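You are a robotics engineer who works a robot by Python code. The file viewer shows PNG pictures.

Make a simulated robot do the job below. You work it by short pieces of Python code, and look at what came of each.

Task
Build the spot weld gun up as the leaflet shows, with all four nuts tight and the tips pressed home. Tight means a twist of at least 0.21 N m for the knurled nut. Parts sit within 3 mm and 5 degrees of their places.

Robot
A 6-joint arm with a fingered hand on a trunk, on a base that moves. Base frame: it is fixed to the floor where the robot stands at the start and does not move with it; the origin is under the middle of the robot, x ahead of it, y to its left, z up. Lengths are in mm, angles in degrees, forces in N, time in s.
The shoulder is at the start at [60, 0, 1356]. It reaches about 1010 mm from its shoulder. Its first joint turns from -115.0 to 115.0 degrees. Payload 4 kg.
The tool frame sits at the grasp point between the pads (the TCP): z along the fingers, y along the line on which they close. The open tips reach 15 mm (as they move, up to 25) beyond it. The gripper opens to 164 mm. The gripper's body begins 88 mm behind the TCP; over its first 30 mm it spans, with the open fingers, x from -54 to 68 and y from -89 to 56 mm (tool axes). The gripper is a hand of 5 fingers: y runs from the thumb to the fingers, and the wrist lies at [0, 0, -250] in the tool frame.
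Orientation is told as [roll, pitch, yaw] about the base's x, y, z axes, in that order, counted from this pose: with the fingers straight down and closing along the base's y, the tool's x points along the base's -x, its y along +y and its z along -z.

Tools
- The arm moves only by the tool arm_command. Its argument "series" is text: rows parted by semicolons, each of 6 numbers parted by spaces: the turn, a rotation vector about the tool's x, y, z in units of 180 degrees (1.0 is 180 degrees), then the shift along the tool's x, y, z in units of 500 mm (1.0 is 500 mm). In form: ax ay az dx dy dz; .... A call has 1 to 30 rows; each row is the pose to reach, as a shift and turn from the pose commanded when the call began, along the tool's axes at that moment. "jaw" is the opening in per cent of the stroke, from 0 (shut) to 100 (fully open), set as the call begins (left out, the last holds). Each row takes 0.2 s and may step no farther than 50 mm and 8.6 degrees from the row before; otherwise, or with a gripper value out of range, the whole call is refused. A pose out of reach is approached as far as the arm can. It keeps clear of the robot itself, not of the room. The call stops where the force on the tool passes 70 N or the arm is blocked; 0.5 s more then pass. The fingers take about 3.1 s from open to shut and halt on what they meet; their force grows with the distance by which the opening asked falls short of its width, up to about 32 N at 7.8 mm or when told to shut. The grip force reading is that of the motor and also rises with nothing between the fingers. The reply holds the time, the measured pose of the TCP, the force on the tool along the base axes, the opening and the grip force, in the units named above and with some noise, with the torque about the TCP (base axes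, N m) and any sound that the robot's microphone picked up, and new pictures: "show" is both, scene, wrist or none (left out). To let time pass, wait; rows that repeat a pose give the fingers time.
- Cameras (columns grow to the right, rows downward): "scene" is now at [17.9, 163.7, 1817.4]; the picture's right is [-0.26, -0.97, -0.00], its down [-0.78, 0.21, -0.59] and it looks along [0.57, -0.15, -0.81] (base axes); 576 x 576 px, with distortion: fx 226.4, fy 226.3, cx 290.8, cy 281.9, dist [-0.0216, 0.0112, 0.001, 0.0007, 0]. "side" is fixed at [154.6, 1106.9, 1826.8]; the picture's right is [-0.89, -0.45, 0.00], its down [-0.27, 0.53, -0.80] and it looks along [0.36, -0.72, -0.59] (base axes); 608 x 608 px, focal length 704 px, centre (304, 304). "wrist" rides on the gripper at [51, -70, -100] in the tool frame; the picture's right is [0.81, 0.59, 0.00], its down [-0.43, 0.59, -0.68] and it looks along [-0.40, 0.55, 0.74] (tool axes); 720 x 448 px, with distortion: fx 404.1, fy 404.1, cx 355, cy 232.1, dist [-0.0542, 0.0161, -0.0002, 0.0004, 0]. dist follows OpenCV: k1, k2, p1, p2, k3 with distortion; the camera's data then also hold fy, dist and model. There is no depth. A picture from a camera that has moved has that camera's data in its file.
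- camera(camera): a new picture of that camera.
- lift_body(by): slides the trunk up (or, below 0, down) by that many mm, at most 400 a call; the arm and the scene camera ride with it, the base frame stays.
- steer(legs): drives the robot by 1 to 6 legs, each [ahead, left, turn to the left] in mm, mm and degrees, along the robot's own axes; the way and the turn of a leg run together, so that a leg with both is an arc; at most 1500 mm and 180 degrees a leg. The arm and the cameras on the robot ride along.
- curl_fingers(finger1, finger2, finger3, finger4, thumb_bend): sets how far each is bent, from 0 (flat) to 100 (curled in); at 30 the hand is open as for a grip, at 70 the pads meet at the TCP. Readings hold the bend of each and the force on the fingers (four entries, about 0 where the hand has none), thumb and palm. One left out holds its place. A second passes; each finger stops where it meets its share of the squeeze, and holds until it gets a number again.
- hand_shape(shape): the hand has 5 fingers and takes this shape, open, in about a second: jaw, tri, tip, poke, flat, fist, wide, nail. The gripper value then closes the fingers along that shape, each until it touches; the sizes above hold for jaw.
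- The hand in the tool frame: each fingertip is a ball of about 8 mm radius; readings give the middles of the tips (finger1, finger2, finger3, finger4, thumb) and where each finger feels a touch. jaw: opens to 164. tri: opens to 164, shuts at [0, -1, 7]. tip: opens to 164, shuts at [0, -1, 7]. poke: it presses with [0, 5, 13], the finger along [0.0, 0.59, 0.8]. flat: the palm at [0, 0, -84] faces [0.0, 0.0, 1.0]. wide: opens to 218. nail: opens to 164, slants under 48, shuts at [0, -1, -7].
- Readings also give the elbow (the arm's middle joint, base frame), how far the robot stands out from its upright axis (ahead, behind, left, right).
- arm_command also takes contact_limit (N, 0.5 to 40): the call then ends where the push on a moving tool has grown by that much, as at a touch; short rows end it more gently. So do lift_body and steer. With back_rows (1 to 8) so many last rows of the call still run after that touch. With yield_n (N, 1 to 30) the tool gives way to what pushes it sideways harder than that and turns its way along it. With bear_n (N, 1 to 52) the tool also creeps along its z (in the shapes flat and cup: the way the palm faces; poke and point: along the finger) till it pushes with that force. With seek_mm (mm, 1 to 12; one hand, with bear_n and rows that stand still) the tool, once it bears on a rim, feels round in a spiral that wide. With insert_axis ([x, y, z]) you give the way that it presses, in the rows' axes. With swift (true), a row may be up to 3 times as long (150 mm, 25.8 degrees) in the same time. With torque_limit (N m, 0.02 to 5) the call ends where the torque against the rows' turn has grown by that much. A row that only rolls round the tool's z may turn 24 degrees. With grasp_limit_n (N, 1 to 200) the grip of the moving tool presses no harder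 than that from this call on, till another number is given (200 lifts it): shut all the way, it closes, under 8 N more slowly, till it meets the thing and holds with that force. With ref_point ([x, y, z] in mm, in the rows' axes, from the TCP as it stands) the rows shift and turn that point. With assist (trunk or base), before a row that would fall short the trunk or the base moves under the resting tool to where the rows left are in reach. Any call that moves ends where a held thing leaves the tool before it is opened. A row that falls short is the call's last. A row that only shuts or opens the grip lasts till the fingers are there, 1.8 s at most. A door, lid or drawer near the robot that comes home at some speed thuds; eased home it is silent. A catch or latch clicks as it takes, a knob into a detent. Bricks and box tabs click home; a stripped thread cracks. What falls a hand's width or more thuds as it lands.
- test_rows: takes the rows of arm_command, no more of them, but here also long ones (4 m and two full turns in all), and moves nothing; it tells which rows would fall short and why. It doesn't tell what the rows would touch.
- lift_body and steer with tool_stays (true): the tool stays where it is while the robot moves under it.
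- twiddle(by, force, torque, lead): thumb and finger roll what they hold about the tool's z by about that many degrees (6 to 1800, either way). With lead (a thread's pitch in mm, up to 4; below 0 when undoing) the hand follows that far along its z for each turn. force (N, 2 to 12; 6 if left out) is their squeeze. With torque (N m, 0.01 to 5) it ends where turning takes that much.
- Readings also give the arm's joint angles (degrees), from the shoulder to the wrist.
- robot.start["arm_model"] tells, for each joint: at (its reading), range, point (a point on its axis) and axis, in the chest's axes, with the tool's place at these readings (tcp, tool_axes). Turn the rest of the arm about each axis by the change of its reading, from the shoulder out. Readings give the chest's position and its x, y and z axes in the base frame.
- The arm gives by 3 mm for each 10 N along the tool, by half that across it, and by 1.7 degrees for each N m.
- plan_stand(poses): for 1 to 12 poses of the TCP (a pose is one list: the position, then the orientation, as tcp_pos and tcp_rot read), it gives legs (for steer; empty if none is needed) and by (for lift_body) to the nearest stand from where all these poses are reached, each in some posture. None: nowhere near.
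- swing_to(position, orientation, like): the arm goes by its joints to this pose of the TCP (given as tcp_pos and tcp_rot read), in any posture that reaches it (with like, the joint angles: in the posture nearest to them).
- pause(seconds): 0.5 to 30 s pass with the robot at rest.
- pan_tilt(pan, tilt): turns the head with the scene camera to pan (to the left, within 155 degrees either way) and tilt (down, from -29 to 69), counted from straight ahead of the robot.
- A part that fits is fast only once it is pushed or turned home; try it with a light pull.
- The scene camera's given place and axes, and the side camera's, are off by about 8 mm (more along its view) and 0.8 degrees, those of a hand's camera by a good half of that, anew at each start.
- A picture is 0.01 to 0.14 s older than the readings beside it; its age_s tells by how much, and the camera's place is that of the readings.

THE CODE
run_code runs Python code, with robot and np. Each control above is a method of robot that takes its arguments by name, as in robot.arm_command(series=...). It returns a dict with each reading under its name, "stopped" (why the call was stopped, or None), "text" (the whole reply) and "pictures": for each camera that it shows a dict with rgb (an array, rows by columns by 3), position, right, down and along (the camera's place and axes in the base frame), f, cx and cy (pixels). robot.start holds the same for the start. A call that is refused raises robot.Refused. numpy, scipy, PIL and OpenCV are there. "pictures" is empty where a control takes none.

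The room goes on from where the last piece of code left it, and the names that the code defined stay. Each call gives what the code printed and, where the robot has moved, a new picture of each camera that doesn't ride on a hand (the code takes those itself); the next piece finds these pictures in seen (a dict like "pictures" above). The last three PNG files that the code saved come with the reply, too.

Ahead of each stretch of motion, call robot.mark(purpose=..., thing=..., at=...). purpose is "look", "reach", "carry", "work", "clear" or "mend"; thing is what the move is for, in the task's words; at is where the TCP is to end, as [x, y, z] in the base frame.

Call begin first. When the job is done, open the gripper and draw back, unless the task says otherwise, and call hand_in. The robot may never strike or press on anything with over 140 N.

Request:
begin()

```text
The code runs in /workdir/runs/start0.
t: 0.0
tcp_pos: [294.5, -383.5, 1029.0]
tcp_rot: [-0.1, 0.0, 0.0]
ft_force: [-0.1, 0.1, -0.2]
torque: [0.03, -0.03, 0.01]
finger_gap: 164.0
gripper_force: 0.0
shape: jaw
bend: [30.0, 30.0, 30.0, 30.0, 30.0]
finger forces: [0.0, 0.0, 0.0, 0.1, 0.0, 0.0]
fingertips: [[84.5, -28.1, 6.4], [53.0, 73.5, 7.4], [-53.3, 73.3, 6.5], [-84.6, -27.7, 6.9], [0.2, -89.6, 7.1]]
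joint angles: [58.5, 34.6, 0.0, 118.8, 0.0, 26.6, -148.5]
elbow: [179.7, -198.9, 1627.8]
trunk travel left (down, up): [-884.0, 106.0]
robot x, y, heading: [-2.0, -0.4, -0.2]
stands out: [392.0, 308.0, 308.0, 482.0]
chest position: [2.1, -0.7, 1355.2]
chest axes: [[1.0, 0.0, -0.0006], [0.0, 1.0, 0.0007], [0.0006, -0.0007, 1.0]]
head pan, tilt: [-14.9, 53.9]
at 0 s; pictures: scene, side
```

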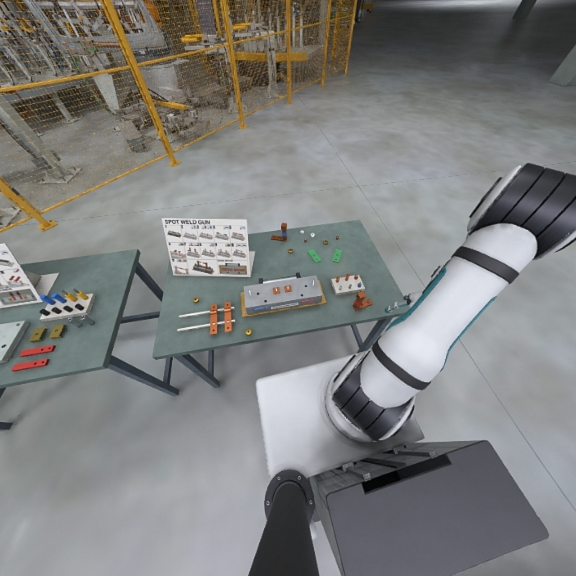

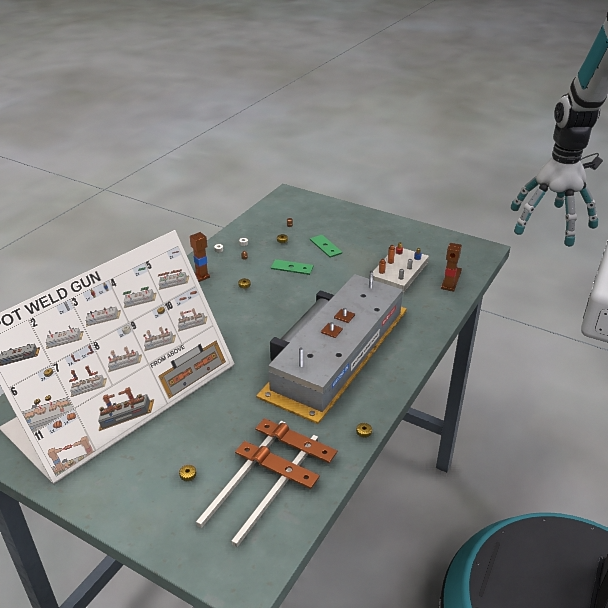

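```python
import numpy as np, cv2, json
from PIL import Image
s=robot.start
for k,v in s.items():
    if k!='pictures': print(k, v if k!='text' else '')
for k,p in s['pictures'].items():
    print(k,{a:(b if a!='rgb' else b.shape) for a,b in p.items()})
def crop(p,box,sc,fn):
    im=Image.fromarray(p['rgb'] if isinstance(p,dict) else p).crop(box)
    im=im.resize((int(im.width*sc),int(im.height*sc)),Image.LANCZOS); im.save(fn)
crop(s['pictures']['side'],(0,220,250,490),4.5,'a.png')
crop(s['pictures']['scene'],(140,200,430,370),4.5,'b.png')
crop(s['pictures']['side'],(170,190,490,560),3.2,'c.png')
```

```text
stopped None
text 
t 0.0
tcp_pos [294.5, -383.5, 1029.0]
tcp_rot [-0.1, 0.0, 0.0]
ft_force [-0.1, 0.1, -0.2]
torque [0.03, -0.03, 0.01]
finger_gap 164.0
gripper_force 0.0
shape jaw
bend [30.0, 30.0, 30.0, 30.0, 30.0]
finger forces [0.0, 0.0, 0.0, 0.1, 0.0, 0.0]
fingertips [[84.5, -28.1, 6.4], [53.0, 73.5, 7.4], [-53.3, 73.3, 6.5], [-84.6, -27.7, 6.9], [0.2, -89.6, 7.1]]
joint angles [58.5, 34.6, 0.0, 118.8, 0.0, 26.6, -148.5]
elbow [179.7, -198.9, 1627.8]
trunk travel left (down, up) [-884.0, 106.0]
robot x, y, heading [-2.0, -0.4, -0.2]
stands out [392.0, 308.0, 308.0, 482.0]
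chest position [2.1, -0.7, 1355.2]
chest axes [[1.0, 0.0, -0.0006], [0.0, 1.0, 0.0007], [0.0006, -0.0007, 1.0]]
head pan, tilt [-14.9, 53.9]
arm_model {'at': [58.52, 34.6, 0.0, 118.76, -0.01, 26.63, -148.52], 'range': [[-112.0, 112.0], [-18.0, 155.0], [0.0, 0.0], [2.0, 147.0], [-164.0, 164.0], [-81.0, 81.0], [-172.0, 172.0]], 'point': [[59.2, 0.9, -99.6], [59.1, 1.0, 0.4], [90.5, -50.2, 87.5], [180.3, -197.0, 268.8], [228.8, -276.2, 170.8], [293.3, -381.5, -74.8], [293.4, -381.6, -144.8]], 'axis': [[0.0006, -0.0007, -1.0], [0.8529, 0.5221, 0.0002], [0.0, 0.0, 0.0], [0.8529, 0.5221, 0.0002], [0.2347, -0.383, -0.8934], [0.8528, 0.5222, 0.0001], [0.0006, -0.0008, -1.0]], 'slides': [False, False, False, False, False, False, False], 'tcp': [293.5, -381.7, -324.8], 'tool_axes': [[-1.0, -0.0001, -0.0006], [-0.0001, 1.0, -0.0008], [0.0006, -0.0008, -1.0]]}
scene {'position': array([  17.9,  163.7, 1817.4]), 'right': array([-2.576e-01, -9.663e-01, -6.000e-04]), 'down': array([-0.781 ,  0.2085, -0.5887]), 'along': array([ 0.569 , -0.1512, -0.8083]), 'f': 226.4, 'cx': 290.8, 'cy': 281.9, 'fy': 226.3, 'dist': array([-0.0216,  0.0112,  0.001 ,  0.0007,  0.    ]), 'model': 'radial', 'age_s': 0.102, 'rgb': (576, 576, 3)}
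wrist {'position': array([ 244.1, -454. , 1128.7]), 'right': array([-8.081e-01,  5.891e-01,  6.000e-04]), 'down': array([0.4333, 0.5937, 0.678 ]), 'along': array([ 0.3991,  0.5482, -0.735 ]), 'f': 404.1, 'cx': 355.0, 'cy': 232.1, 'fy': 404.1, 'dist': array([-0.0542,  0.0161, -0.0002,  0.0004,  0.    ]), 'model': 'radial', 'age_s': 0.1, 'rgb': (448, 720, 3)}
side {'position': array([ 154.6, 1106.9, 1826.8]), 'right': array([-0.8911, -0.4537,  0.    ]), 'down': array([-0.2698,  0.5299, -0.804 ]), 'along': array([ 0.3648, -0.7165, -0.5946]), 'f': 704.5, 'cx': 304.0, 'cy': 304.0, 'age_s': 0.099, 'rgb': (608, 608, 3)}
at 0 s; pictures: a.png, b.png, c.png
```

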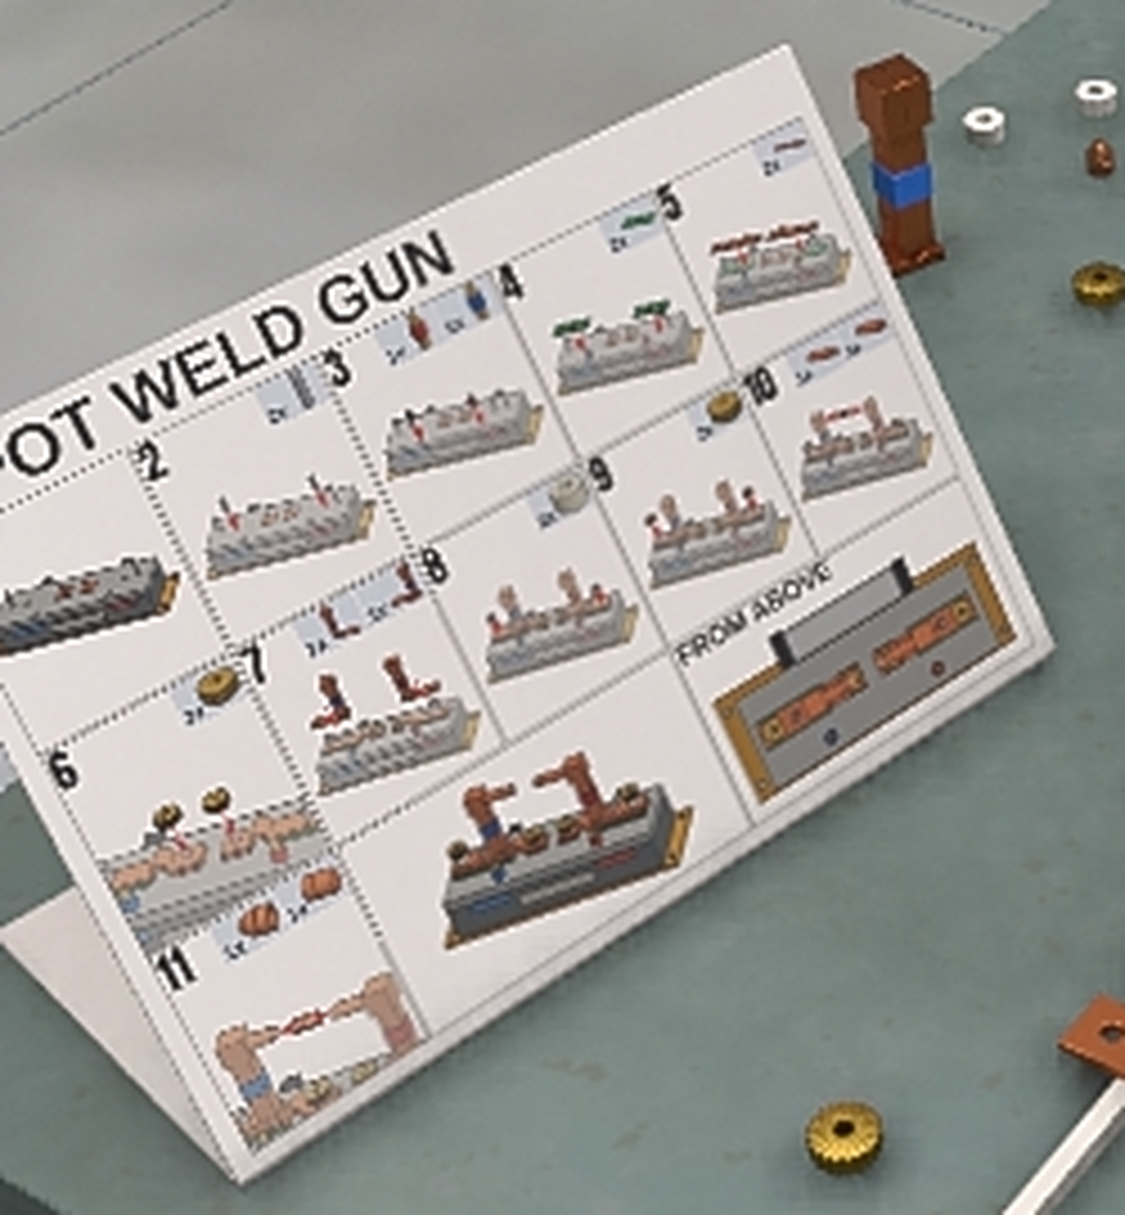

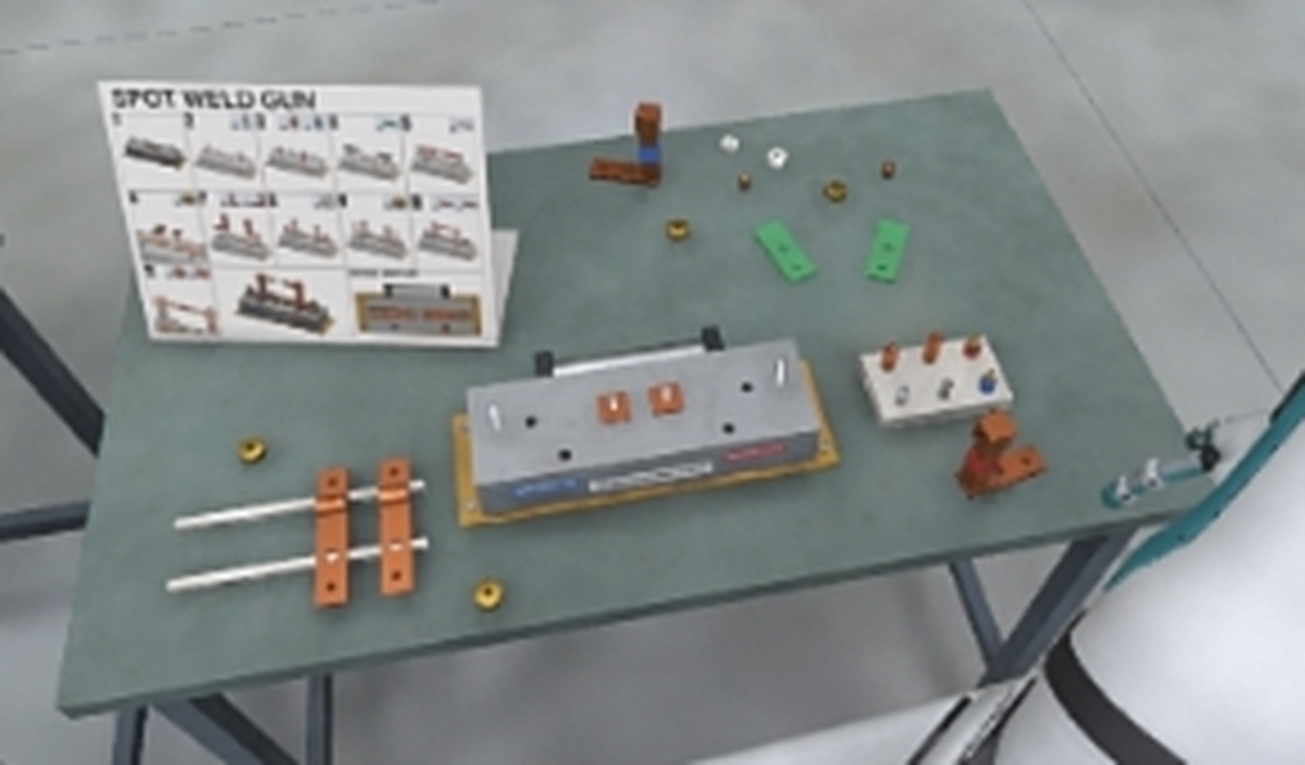

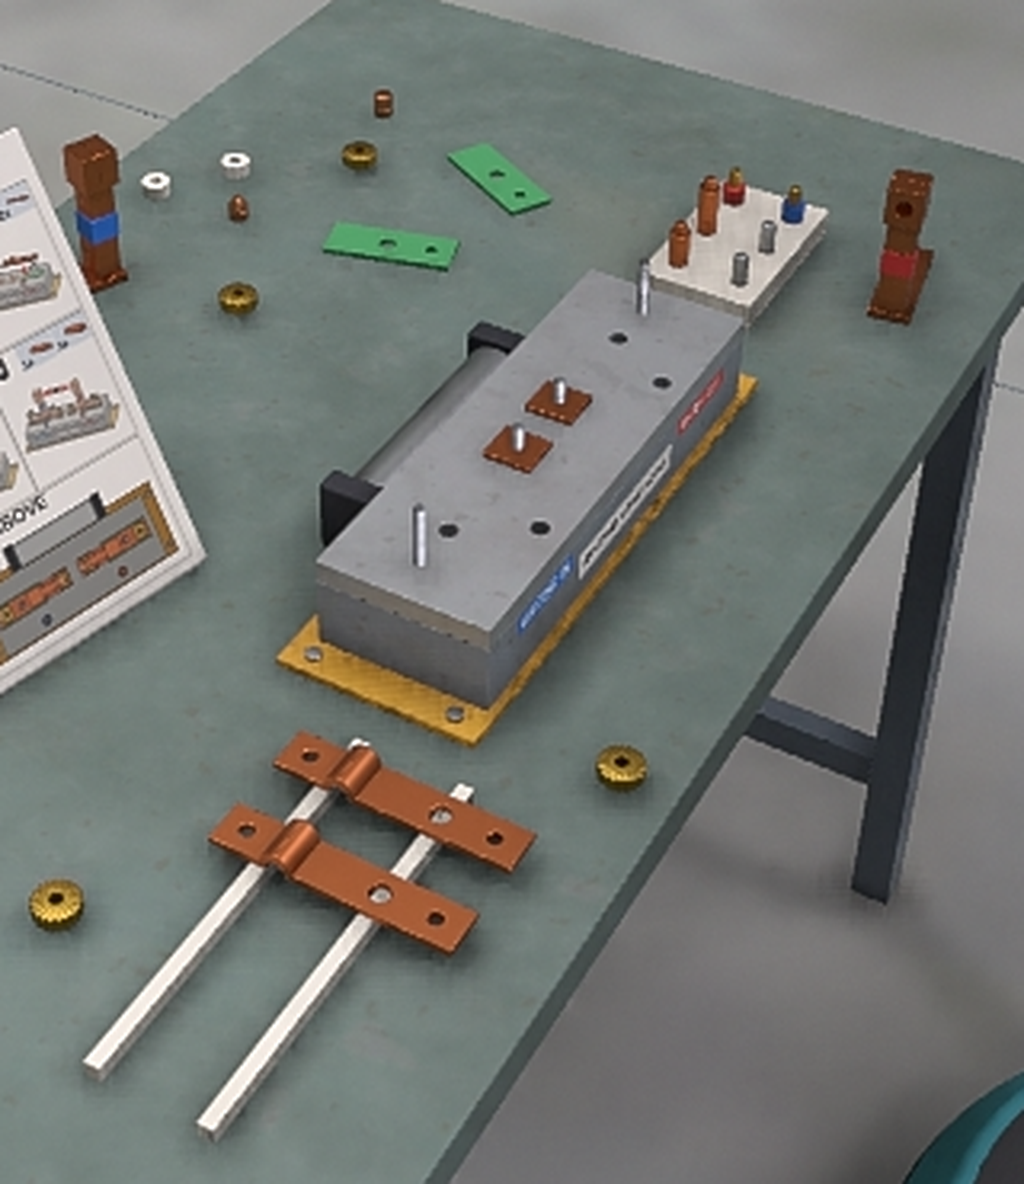

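```python
from scipy.spatial.transform import Rotation as Rot
import time
def snap(cam,n=1):
    ps=[robot.camera(camera=cam)['pictures'][cam] for i in range(n)]
    p=dict(ps[0]); 
    p['rgb']=np.clip(np.mean([q['rgb'].astype(float) for q in ps],0)+.5,0,255).astype(np.uint8)
    for k in ('position','right','down','along'):
        p[k]=np.mean([q[k] for q in ps],0)
    return p
def camR(p):
    M=np.array([p['right'],p['down'],p['along']],float).T
    u,_,vt=np.linalg.svd(M); return u@vt
def Kof(p): return np.array([[p['f'],0,p['cx']],[0,p.get('fy',p['f']),p['cy']],[0,0,1.]])
def Dof(p): return np.array(p.get('dist',np.zeros(5)),float)
def ray(p,uv):
    x=cv2.undistortPointsIter(np.array([[uv]],float),Kof(p),Dof(p),None,None,(3,50,1e-9))[0,0]
    d=camR(p)@np.array([x[0],x[1],1.]); return np.array(p['position'],float),d/np.linalg.norm(d)
def onz(p,uv,z):
    o,d=ray(p,uv); return o+d*(z-o[2])/d[2]
def proj(p,X):
    X=np.atleast_2d(np.array(X,float)); Y=(X-p['position'])@camR(p)
    return cv2.projectPoints(Y,np.zeros(3),np.zeros(3),Kof(p),Dof(p))[0][:,0]
def tri(*obs):
    A=np.zeros((3,3));b=np.zeros(3)
    rs=[ray(p,uv) for p,uv in obs]
    for o,d in rs:
        P=np.eye(3)-np.outer(d,d);A+=P;b+=P@o
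    X=np.linalg.solve(A,b)
    return X,[round(float(np.linalg.norm(np.cross(X-o,d))),1) for o,d in rs]
np.set_printoptions(precision=2,suppress=True,linewidth=160)
r=robot.camera(camera='side'); print(r['text'])
SC0=snap('scene',8); SD0=snap('side',8); W0=snap('wrist',2)
print(robot.camera(camera='side')['t'])
Image.fromarray(W0['rgb']).save('a.png')
crop(SD0,(170,190,490,560),3.2,'c.png')
crop(SC0,(140,200,430,370),4.5,'b.png')
import inspect
print([m for m in dir(robot) if not m.startswith('_')])
```

```text
taken
Traceback (most recent call last):
  File "code2", line 34, in <module>
    print(robot.camera(camera='side')['t'])
          ~~~~~~~~~~~~~~~~~~~~~~~~~~~^^^^^
KeyError: 't'
at 0 s; pictures: none, as the robot has not moved
```

```python
Image.fromarray(W0['rgb']).save('a.png')
crop(SD0,(170,190,490,560),3.2,'c.png')
crop(SC0,(140,200,430,370),4.5,'b.png')
print([m for m in dir(robot) if not m.startswith('_')])
print(r.keys())
a=robot.camera(camera='side')['pictures']['side']; b=robot.camera(camera='side')['pictures']['side']
print(np.std(a['rgb'].astype(float)-b['rgb']))
import os; print(os.getcwd())
```

```text
['Refused', 'start']
dict_keys(['stopped', 'text', 'taken', 'pictures'])
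1.0835840777525774
/workdir/runs/start0
at 0 s; pictures: a.png, c.png, b.png
```

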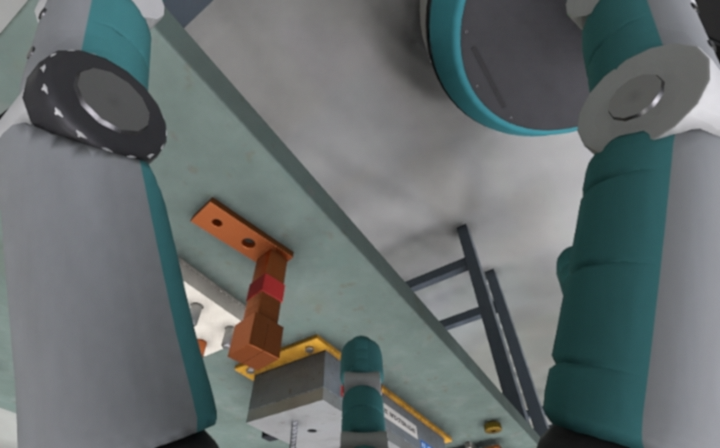

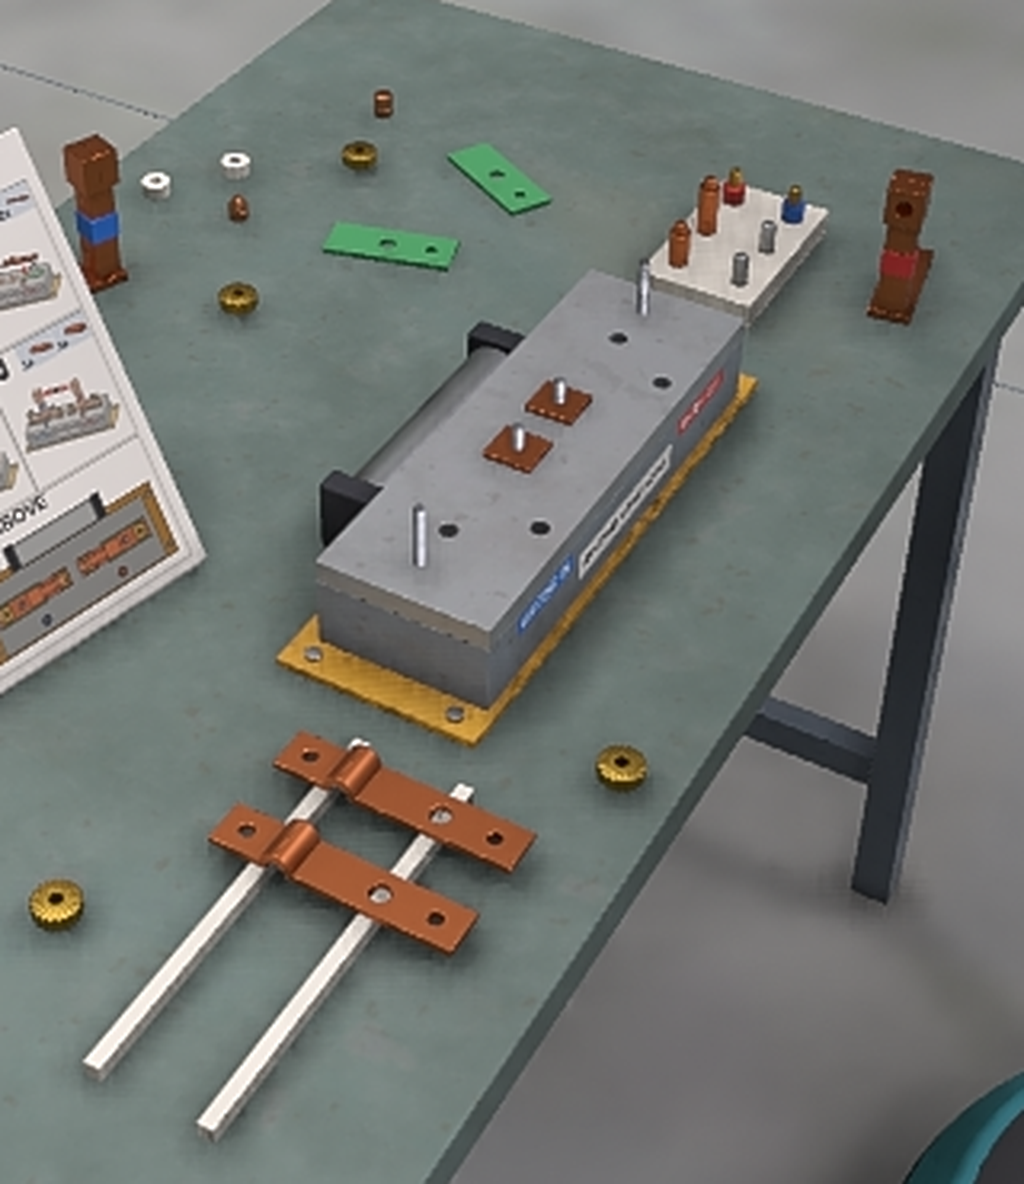

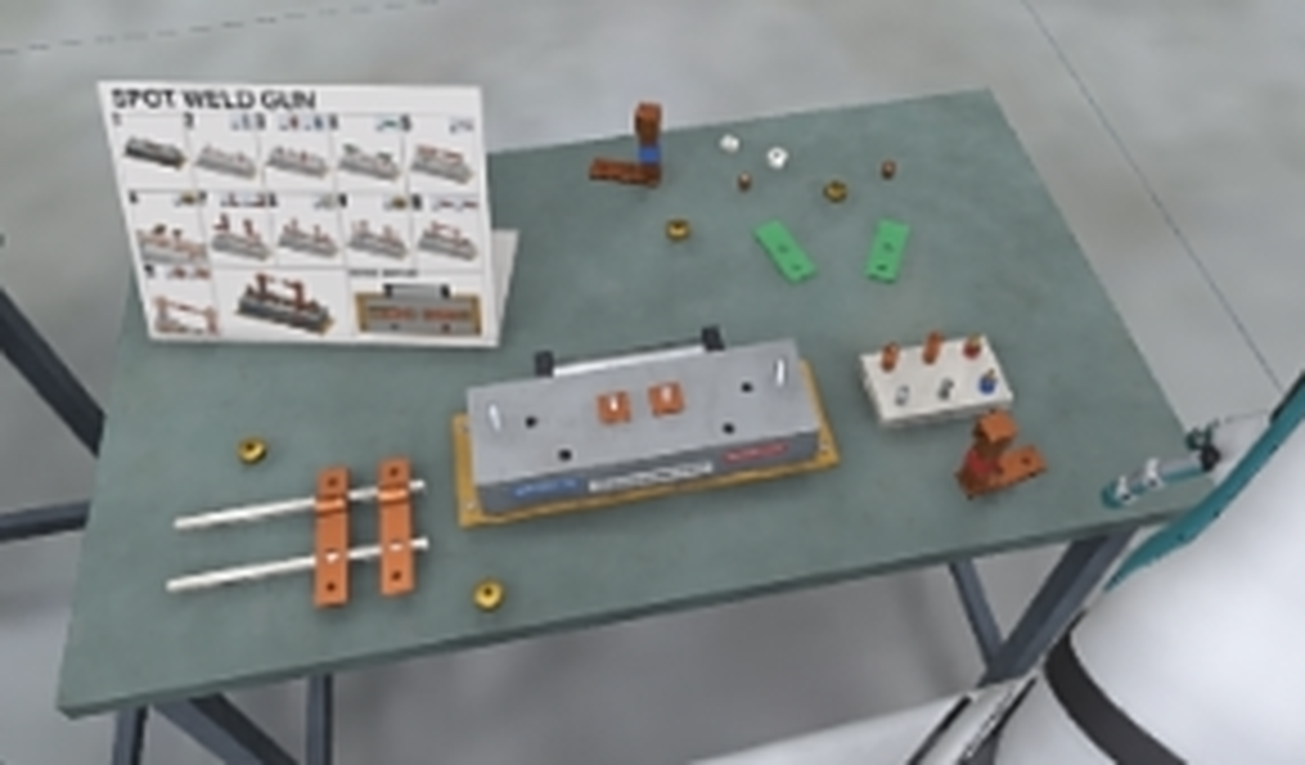

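```python
sd=lambda x,y:(170+x/3.2,190+y/3.2)
sc=lambda x,y:(140+x/4.5,200+y/4.5)
C={'holeL':((448,530),(531,421)),'holeR':((618,338),(746,387)),'holeBlue':((540,527),(565,455)),'holeRed':((661,383),(728,428)),
'topFL':((492,632),(478,485)),'topBL':((318,563),(468,390)),'topBR':((592,270),(795,340)),'topFR':((745,320),(818,432)),
'studL_top':((418,507),(491,405)),'studR_top':((644,261),(783,360)),'studiL':((518,427),(613,400)),'studiR':((559,380),(667,390)),
'nutA':((621,763),(488,593)),'nutB':((56,899),(251,449)),'nutC':((238,293),(678,228)),'nutD':((359,151),(835,189)),
'bush1':((156,180),(729,142)),'bush2':((235,161),(777,156)),'tip1':((238,207),(744,182)),'tip2':((383,103),(888,169)),
'g1big':((388,244),(783,248)),'g1small':((431,250),(797,267)),'g2big':((497,174),(887,250)),'g2small':((520,194),(882,269)),
's1a':((310,756),(394,471)),'s1b':((441,815),(396,546)),'s1c':((494,838),(396,575)),
's2a':((246,830),(332,481)),'s2b':((380,893),(331,556)),'s2c':((436,918),(331,586)),
'dow1':((740,256),(902,390)),'dow2':((768,224),(947,383)),'fitB':((795,188),(990,375)),'fitR':((736,171),(975,340)),
'shS':((680,224),(892,346)),'shL':((710,179),(936,335)),'armRtop':((912,178),(996,420)),'armBtop':((90,145),(648,108)),
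'plateFL':((473,745),(461,527)),'railend':((208,1125),(168,585))}
P0={}
for k,(a,b) in C.items():
    X,e=tri((SD0,sd(*a)),(SC0,sc(*b)));P0[k]=X;print(k,X,e)
for k,a,b in [('tblFR',(510,247),(407,312)),('tblBR',(283,184),(360,220))]:
    print(k,tri((SD0,a),(SC0,b)))
for k,a,b in [('leafTR',(175,230),(247,219)),('leafBR',(234,364),(251,277)),('leafBL',(53,482),(173,276))]:
    print(k,tri((SD0,a),(SC0,b)))
```

```text
holeL [621.96 163.35 922.17] [0.2, 0.2]
holeR [606.29 -67.3  923.22] [1.1, 1.1]
holeBlue [571.66 136.92 923.5 ] [0.2, 0.2]
holeRed [561.06 -33.76 922.89] [0.7, 0.7]
topFL [561.19 228.68 918.34] [1.1, 1.1]
topBL [680.95 222.05 918.24] [0.7, 0.7]
topBR [ 656.95 -140.24  919.16] [1.8, 1.8]
topFR [ 533.47 -122.67  925.13] [3.0, 3.0]
studL_top [623.4  198.94 965.66] [0.9, 0.9]
studR_top [ 604.21 -104.72  963.73] [2.3, 2.3]
studiL [614.53  76.01 942.27] [1.8, 1.8]
studiR [612.1   18.56 942.22] [1.6, 1.6]
nutA [470.43 240.99 862.77] [0.2, 0.2]
nutB [708.58 469.8  857.68] [0.6, 0.6]
nutC [915.32 -73.88 857.83] [2.8, 2.8]
nutD [ 931.52 -296.14  857.89] [3.4, 3.4]
bush1 [1060.48 -186.42  854.55] [2.9, 2.9]
bush2 [1019.68 -243.81  851.97] [3.7, 3.7]
tip1 [ 981.2  -184.05  852.38] [3.4, 3.4]
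tip2 [ 954.8  -382.55  852.84] [3.7, 3.7]
g1big [ 853.42 -197.61  848.66] [2.0, 2.0]
g1small [ 818.62 -204.69  848.66] [2.7, 2.7]
g2big [ 818.58 -326.88  849.31] [4.6, 4.6]
g2small [ 789.29 -308.38  849.11] [4.2, 4.2]
s1a [634.86 318.08 863.52] [1.3, 1.3]
s1b [545.36 324.84 863.81] [0.4, 0.4]
s1c [511.23 327.81 865.66] [1.0, 1.0]
s2a [639.16 383.9  863.77] [1.5, 1.5]
s2b [550.08 390.44 864.42] [1.0, 1.0]
s2c [515.41 392.37 865.36] [1.7, 1.7]
dow1 [ 579.16 -240.91  894.07] [2.8, 2.8]
dow2 [ 576.23 -293.82  892.52] [3.0, 3.0]
fitB [ 571.74 -342.32  898.12] [4.0, 4.0]
fitR [ 622.43 -347.97  896.35] [3.8, 3.8]
shS [ 631.7  -248.74  903.32] [1.7, 1.7]
shL [ 626.45 -297.12  916.45] [3.1, 3.1]
armRtop [ 472.07 -282.93  970.89] [0.5, 0.5]
armBtop [1033.11  -65.57  960.7 ] [1.7, 1.7]
plateFL [557.18 258.09 852.11] [0.3, 0.3]
railend [561.14 554.28 858.92] [2.7, 2.7]
tblFR (array([ 377.89, -502.32,  869.16]), [4.7, 4.7])
tblBR (array([1096.75, -607.35,  833.65]), [5.0, 5.0])
leafTR (array([ 935.43,  139.87, 1111.04]), [0.2, 0.2])
leafBR (array([790.11, 181.11, 845.88]), [1.0, 1.0])
leafBL (array([906.19, 591.12, 848.06]), [1.5, 1.5])
at 0 s; pictures: none, as the robot has not moved
```

```python
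for i in range(3):
    p=robot.camera(camera='wrist'); print(p['taken'],p['pictures']['wrist']['position'],p['pictures']['wrist']['along'],p['pictures']['wrist']['age_s'])
def ps(L):
    r=robot.plan_stand(poses=L); print(r['text'])
near=[[579,-241,885,0,0,-90],[622,163,1000,0,0,-90],[470,241,856,0,0,-90],[708,470,856,0,0,-90],[472,-283,960,0,0,-90],[575,390,862,0,0,0]]
ps(near)
ps(near+[[835,-200,852,0,0,-90],[805,-320,852,0,0,-90]])
ps(near+[[1060,-186,852,0,0,-90],[955,-383,852,0,0,-90]])
ps([[1060,-186,852,0,0,-90],[955,-383,852,0,0,-90],[622,200,1000,0,0,-90]])
for z in (1100,1150,1200,1250): print(z,onz(SC0,(257,380),z),onz(SC0,(268,474),z),onz(SC0,(422,438),z))
crop(SD0,(400,0,608,608),2,'a.png'); crop(SC0,(200,280,576,576),3,'b.png')
```

```text
[ 244.1 -454.  1128.7] [ 0.4   0.55 -0.73] 0.1
 [ 244.1 -454.  1128.7] [ 0.4   0.55 -0.73] 0.1
 [ 244.1 -454.  1128.7] [ 0.4   0.55 -0.73] 0.1
legs: [[150.0, 150.0, 0.0]]
by: -100.0
legs: [[225.0, 0.0, 0.0]]
by: -200.0
legs: None
by: None
legs: [[375.0, -75.0, 0.0]]
by: -200.0
1100 [ 198.61  220.57 1100.  ] [ -21.82  232.49 1100.  ] [ -55.   -172.31 1100.  ]
1150 [ 186.01  216.61 1150.  ] [ -19.05  227.69 1150.  ] [ -49.92 -148.89 1150.  ]
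1200 [ 173.42  212.64 1200.  ] [ -16.28  222.9  1200.  ] [ -44.84 -125.47 1200.  ]
1250 [ 160.82  208.68 1250.  ] [ -13.52  218.1  1250.  ] [ -39.76 -102.05 1250.  ]
at 0 s; pictures: scene, side, a.png, b.png
```

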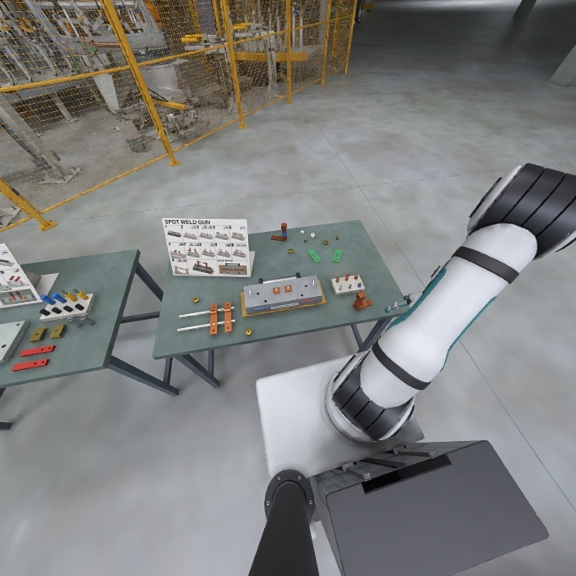

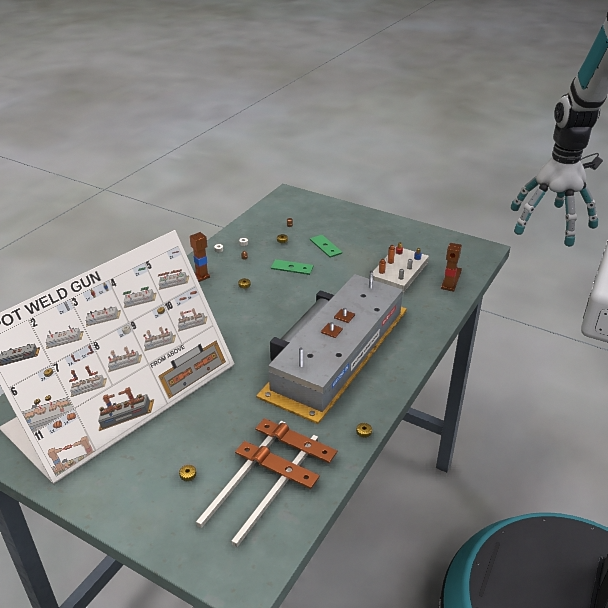

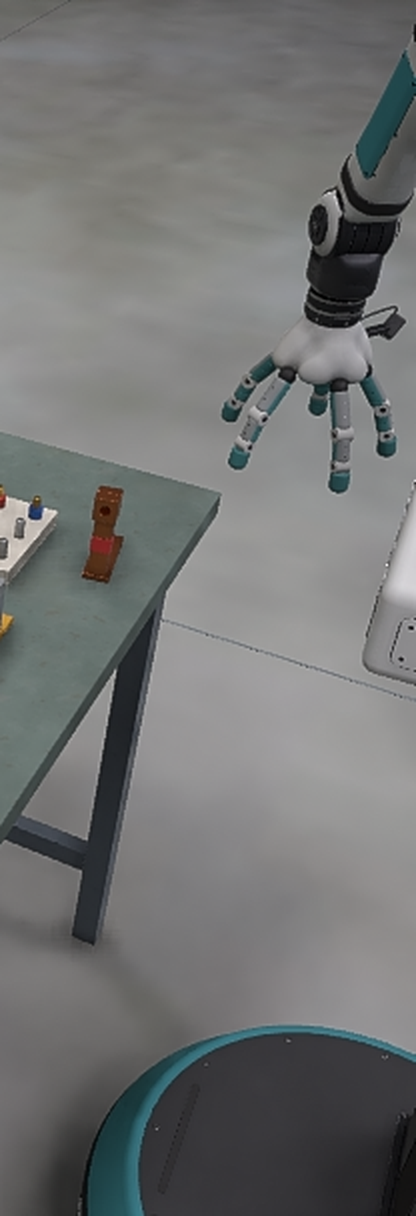

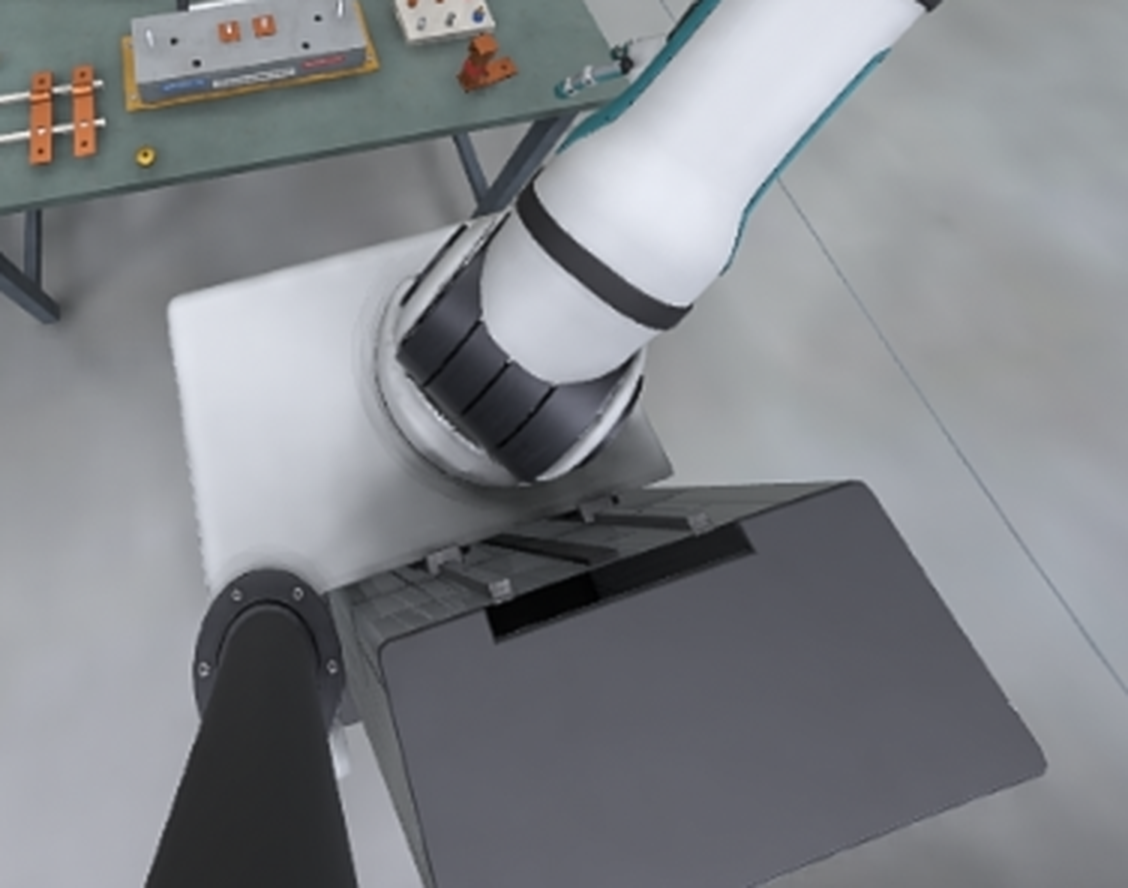

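```python
print('leg FR foot',onz(SD0,(443,471),0))
print('leg FL foot',onz(SC0,(217,386),0),'legBL',onz(SC0,(175,393),0))
for z in (1050,1080,1100,1120,1150): print(z,onz(SD0,(583,333),z))
print('table corners',[onz(SC0,uv,850) for uv in [(153,356),(407,312),(360,220)]],onz(SD0,(510,247),850),onz(SD0,(283,184),850),onz(SD0,(270,607),850))
AM=robot.start['arm_model']
def Rrpy(rpy): return Rot.from_euler('xyz',rpy,degrees=True).as_matrix()@np.diag([-1.,1,-1])
def rpyR(R): return Rot.from_matrix(R@np.diag([-1.,1,-1])).as_euler('xyz',degrees=True)
def fk(q,chest=(0,0,0),CA=np.eye(3)):
    R=np.eye(3);t=np.zeros(3);pts=[]
    for i in range(7):
        a=np.array(AM['axis'][i]);p=np.array(AM['point'][i]);pts.append(R@p+t)
        if np.linalg.norm(a)<.5: continue
        Ri=Rot.from_rotvec(a/np.linalg.norm(a)*np.radians(q[i]-AM['at'][i])).as_matrix()
        t=t+R@(p-Ri@p);R=R@Ri
    return CA@(R@np.array(AM['tcp'])+t)+chest, CA@R@np.array(AM['tool_axes']).T, [CA@x+chest for x in pts]
from scipy.optimize import least_squares
def ik(pos,R,chest,q0=None):
    q0=np.array(AM['at'] if q0 is None else q0,float); idx=[0,1,3,4,5,6]
    def f(x):
        q=q0.copy();q[idx]=x;p,Rr,_=fk(q,np.array(chest,float))
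        return np.r_[p-pos,200*Rot.from_matrix(Rr@R.T).as_rotvec()]
    s=least_squares(f,q0[idx]);q=q0.copy();q[idx]=s.x
    ok=s.cost<1 and all(AM['range'][i][0]<=q[i]<=AM['range'][i][1] for i in idx)
    return q,ok
qn=[0,40,0,100,0,40,0]
for ch in [(150,0,1256),(150,0,1306),(290,-100,1256)]:
  print(ch)
  for n,p in [('leaf',(740,420,1050)),('dow',(579,-241,885)),('g2',(805,-320,852)),('nutB',(708,470,856)),('nutA',(470,241,856)),('armR',(472,-283,960)),('gun',(613,47,1080)),('bush1',(1060,-186,852)),('tip2',(955,-383,852))]:
    print('  ',n,*ik(np.array(p,float),Rrpy([0,0,-90]),ch,qn))
```

```text
leg FR foot [ 445.46 -476.08    0.  ]
leg FL foot [510.06 604.59   0.  ] legBL [540.14 908.44   0.  ]
1050 [ 155.56   24.87 1050.  ]
1080 [ 155.52   66.65 1080.  ]
1100 [ 155.5    94.51 1100.  ]
1120 [ 155.47  122.37 1120.  ]
1150 [ 155.44  164.16 1150.  ]
table corners [array([471.37, 656.82, 850.  ]), array([ 380.15, -513.78,  850.  ]), array([1071.59, -591.16,  850.  ])] [ 387.1  -538.49  850.  ] [1087.96 -586.08  850.  ] [457.66 622.15 850.  ]
(150, 0, 1256)
   leaf [-38.29  50.91   0.    66.05   0.06  63.03  38.26] True
   dow [ 33.19  40.84   0.   118.09   0.04  21.12 -33.23] True
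   g2 [ 28.3   70.62   0.    60.3    0.02  49.13 -28.32] True
   nutB [-43.25  71.5    0.    57.7    0.07  50.79  43.21] True
   nutA [-42.64  40.26   0.   131.46   0.36   8.27  42.29] True
   armR [ 47.21  24.68   0.   130.64   0.    24.73 -47.22] True
   gun [ -6.5   10.14   0.   126.47   0.06  43.41   6.45] True
   bush1 [ 12.38  95.44   0.    11.82   0.03  55.8  -12.4 ] False
   tip2 [ 27.23  95.32   0.    11.81   0.02  60.17 -27.24] False
(150, 0, 1306)
   leaf [-38.29  54.9    0.    66.51   0.06  58.59  38.26] True
   dow [ 33.19  48.45   0.   115.08   0.05  16.51 -33.24] True
   g2 [ 28.3   77.25   0.    55.34   0.02  47.46 -28.32] True
   nutB [-43.26  78.17   0.    52.62   0.07  49.2   43.21] True
   nutA [-42.65  49.21   0.   127.53   0.91   3.26  41.74] True
   armR [ 47.22  32.83   0.   129.03   0.    18.18 -47.22] True
   gun [ -6.5   16.42   0.   127.54   0.07  36.06   6.44] True
   bush1 [ 12.38  99.04   0.    11.82   0.03  50.95 -12.4 ] False
   tip2 [ 27.23  98.98   0.    11.82   0.02  55.12 -27.24] False
(290, -100, 1256)
   leaf [-53.02  46.27   0.    74.29   0.06  59.43  52.99] True
   dow [ 31.7   31.36   0.   146.63   0.41   2.06 -32.12] True
   g2 [ 25.86  50.67   0.   103.88   0.05  25.49 -25.9 ] True
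   nutB [-57.78  69.35   0.    62.05   0.06  48.57  57.73] True
   nutA [-70.46  40.52   0.   130.42   0.28   9.02  70.17] True
   armR [ 56.28   9.93   0.   158.1   -0.04  12.01 -56.25] False
   gun [-28.95  -4.92   0.   144.26   0.08  40.67  28.89] True
   bush1 [ 6.97 79.08  0.   43.27  0.04 57.68 -6.99] True
   tip2 [ 25.11  69.3    0.    62.99   0.03  47.75 -25.13] True
at 0 s; pictures: none, as the robot has not moved
```

```python
from scipy.spatial.transform import Slerp
class S: pass
ST=S(); ST.p=np.array(robot.start['tcp_pos'],float); ST.R=Rrpy([0,0,0]); ST.r=robot.start; LOG=[]
def show(r,full=False):
    if full: print(r['text']); return
    print('t',r.get('t'),'pos',r['tcp_pos'],'rot',r['tcp_rot'],'F',r['ft_force'],'T',r['torque'],'gap',r['finger_gap'],'gf',r['gripper_force'],'ff',r['finger forces'],'| stopped:',r['stopped'])
    known={'t','tcp_pos','tcp_rot','ft_force','torque','finger_gap','gripper_force','shape','bend','finger forces','fingertips','joint angles','elbow','trunk travel left (down, up)','robot x, y, heading','stands out','chest position','chest axes','head pan, tilt','stopped','text','pictures'}
    ex={k:v for k,v in r.items() if k not in known}
    if ex: print('   ',ex)
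def sync(r):
    ST.p=np.array(r['tcp_pos'],float); ST.R=Rrpy(r['tcp_rot']); ST.r=r
def rows_of(poses):
    out=[]
    for p,R in poses:
        rv=Rot.from_matrix(ST.R.T@R).as_rotvec()/np.pi; d=ST.R.T@(np.array(p)-ST.p)/500
        out.append(' '.join('%.6f'%x for x in np.r_[rv,d]))
    return '; '.join(out)
def path(wps,v=42.,w=7.5,blend=40.,ease=True,nmin=1):
    """smooth path from the commanded pose through waypoints [(p,R)], sampled in rows"""
    P=[ST.p]+[np.array(p,float) for p,R in wps]; Rs=[ST.R]+[R for p,R in wps]
    pts=[];qs=[]
    for i in range(len(P)-1):
        ang=np.degrees(Rot.from_matrix(Rs[i].T@Rs[i+1]).magnitude())
        n=max(2,int(max(np.linalg.norm(P[i+1]-P[i]),ang*v/w)))
        sl=Slerp([0,1],Rot.from_matrix([Rs[i],Rs[i+1]]))
        tt=np.arange(n)/n
        pts+=list(P[i]+tt[:,None]*(P[i+1]-P[i])); qs+=list(sl(tt).as_quat())
    pts.append(P[-1]);qs.append(Rot.from_matrix(Rs[-1]).as_quat())
    pts=np.array(pts);qs=np.array(qs)
    for i in range(1,len(qs)):
        if qs[i]@qs[i-1]<0: qs[i]=-qs[i]
    A=np.c_[pts,qs];N=len(A);B=A.copy();h=int(blend/2)
    if len(wps)>1 and h>0:
        for i in range(N):
            k=min(h,i,N-1-i);B[i]=A[i-k:i+k+1].mean(0)
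    RR=Rot.from_quat(B[:,3:])
    ds=np.maximum(np.linalg.norm(np.diff(B[:,:3],axis=0),axis=1)/v,np.degrees((RR[:-1].inv()*RR[1:]).magnitude())/w)
    s=np.r_[0,np.cumsum(ds)];L=s[-1]
    if L<1e-6: return [(P[-1],Rs[-1])]*nmin
    n=max(nmin,int(np.ceil(L+(1.0 if ease else 0))))
    wt=np.ones(n)
    if ease and n>=3: wt[0]=wt[-1]=.5
    u=np.cumsum(wt)/wt.sum()*L
    out=[]
    for x in u:
        b=np.array([np.interp(x,s,B[:,j]) for j in range(7)])
        out.append((b[:3],Rot.from_quat(b[3:]).as_matrix()))
    out[-1]=(P[-1],Rs[-1])
    return out
def run(poses,quiet=False,**kw):
    r=None
    for i in range(0,len(poses),30):
        ch=poses[i:i+30]
        r=robot.arm_command(series=rows_of(ch),**kw); LOG.append(r); kw.pop('jaw',None)
        free=not any(k in kw for k in('bear_n','yield_n','seek_mm'))
        if r['stopped'] is None and free: ST.p,ST.R=np.array(ch[-1][0],float),ch[-1][1]; ST.r=r
        else: sync(r)
        if r['stopped']: break
    if not quiet: show(r)
    return r
def go(wps,v=42.,w=7.5,blend=40.,nmin=1,ease=True,**kw): return run(path(wps,v,w,blend,ease,nmin),**kw)
def Ry(y): return Rrpy([0,0,y])
robot.mark(purpose='look',thing='leaflet',at=[720,400,1060])
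r=robot.hand_shape(shape='tip'); print(r['text'])
poses=path([((420,-150,1130),Ry(-25)),((580,400,1210),Ry(-70))],blend=200)
print(len(poses)); print(robot.test_rows(series=rows_of(poses))['text'])
W=snap('wrist'); Image.fromarray(W['rgb']).save('a.png')
```

```text
t: 0.9
tcp_pos: [294.5, -383.0, 1029.3]
tcp_rot: [0.0, 0.1, 0.0]
ft_force: [-0.3, 0.1, -0.2]
torque: [-0.01, 0.0, 0.0]
finger_gap: 164.0
gripper_force: 0.2
shape: tip
bend: [8.0, 30.0, 30.0, 8.0, 21.0]
finger forces: [0.1, 0.0, 0.0, 0.1, 0.0, 0.1]
fingertips: [[110.1, -36.0, -8.7], [53.0, 73.5, 7.4], [-53.3, 73.3, 6.5], [-110.7, -35.9, -9.2], [0.2, -89.6, 7.1]]
joint angles: [58.5, 34.6, 0.0, 118.8, 0.0, 26.7, -148.5]
elbow: [179.7, -198.9, 1627.8]
trunk travel left (down, up): [-884.0, 106.0]
robot x, y, heading: [-2.0, -0.4, -0.2]
stands out: [418.0, 308.0, 308.0, 482.0]
chest position: [2.1, -0.7, 1355.2]
chest axes: [[1.0, 0.0, -0.0006], [0.0, 1.0, 0.0007], [0.0006, -0.0007, 1.0]]
head pan, tilt: [-14.9, 53.9]
22
every row is in reach
fingertips at the last pose, as now bent (base frame): [[508.0, 492.0, 1220.0], [630.0, 476.0, 1204.0], [666.0, 376.0, 1204.0], [583.0, 285.0, 1220.0], [495.0, 370.0, 1204.0]]
at 1 s; pictures: scene, side, a.png
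```

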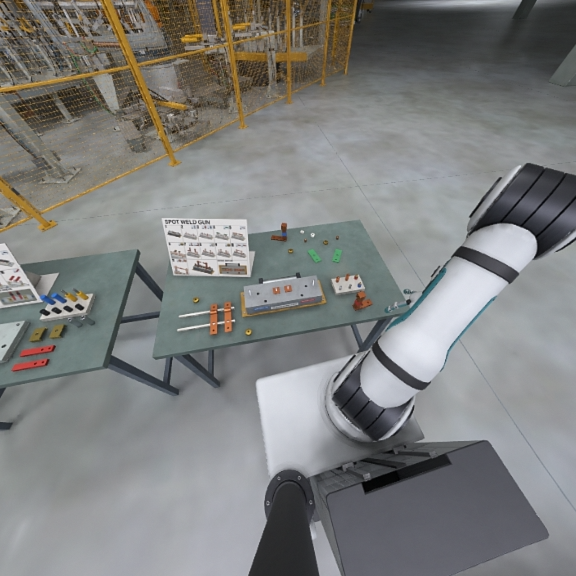

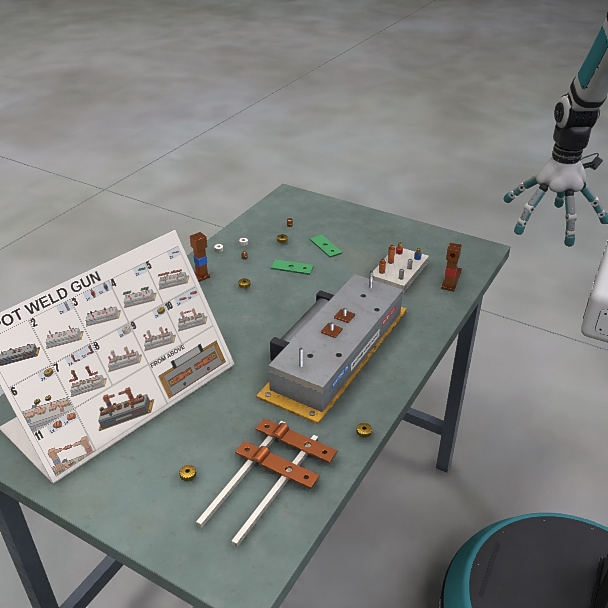

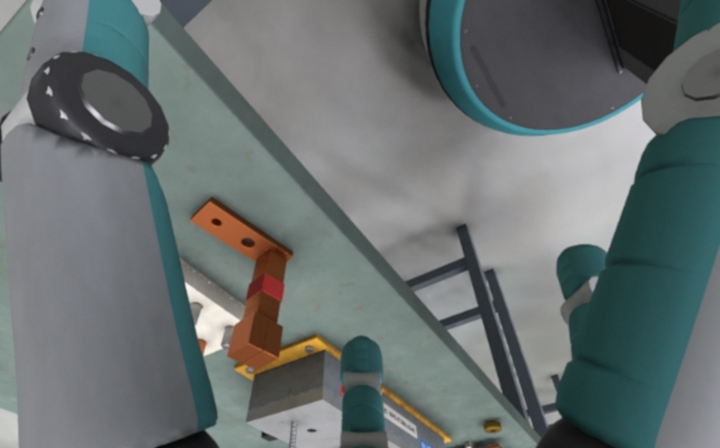

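```python
PIC={}
r=run(poses)
PIC['a1']=snap('wrist',2)
r=robot.steer(legs=[[140,0,0]]); show(r); sync(r); print(r['robot x, y, heading'],r['chest position'])
PIC['a2']=snap('wrist',2)
r=robot.lift_body(by=-150); show(r); sync(r); print(r['robot x, y, heading'],r['chest position'],r['joint angles'])
PIC['a3']=snap('wrist',4)
def up(p,fn,sc=2,box=None):
    im=Image.fromarray(p['rgb'])
    if box: im=im.crop(box)
    im.resize((int(im.width*sc),int(im.height*sc)),Image.LANCZOS).rotate(180).save(fn)
up(PIC['a1'],'a.png',1.5);up(PIC['a2'],'b.png',1.5);up(PIC['a3'],'c.png',2)
```

```text
t 6.5 pos [578.2, 399.3, 1211.1] rot [-0.1, 0.2, -69.9] F [-0.2, 0.1, 0.0] T [0.01, -0.01, 0.0] gap 163.7 gf 0.1 ff [0.0, 0.0, 0.1, 0.0, 0.0, 0.1] | stopped: None
    {"joints allow a turn about the tool's z of": [150.0, -190.0]}
t 8.5 pos [717.9, 398.8, 1210.7] rot [-0.2, 0.2, -69.9] F [-0.3, 0.0, -0.3] T [0.0, 0.01, 0.02] gap 163.7 gf 0.0 ff [0.0, 0.0, 0.0, 0.0, 0.0, 0.1] | stopped: None
[139.8, -1.0, 0.3] [140.7, 3.3, 1354.9]
t 10.9 pos [715.7, 398.5, 1061.9] rot [-0.1, 0.2, -69.9] F [0.4, 0.0, -0.5] T [0.02, -0.01, -0.01] gap 163.7 gf 0.0 ff [0.1, 0.0, 0.1, 0.0, 0.1, 0.0] | stopped: None
[139.8, -1.0, 0.3] [140.2, 2.0, 1204.9] [-37.4, 42.0, 0.0, 71.9, 0.2, 66.0, 17.3]
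at 11 s; pictures: scene, side, a.png, b.png, c.png
```

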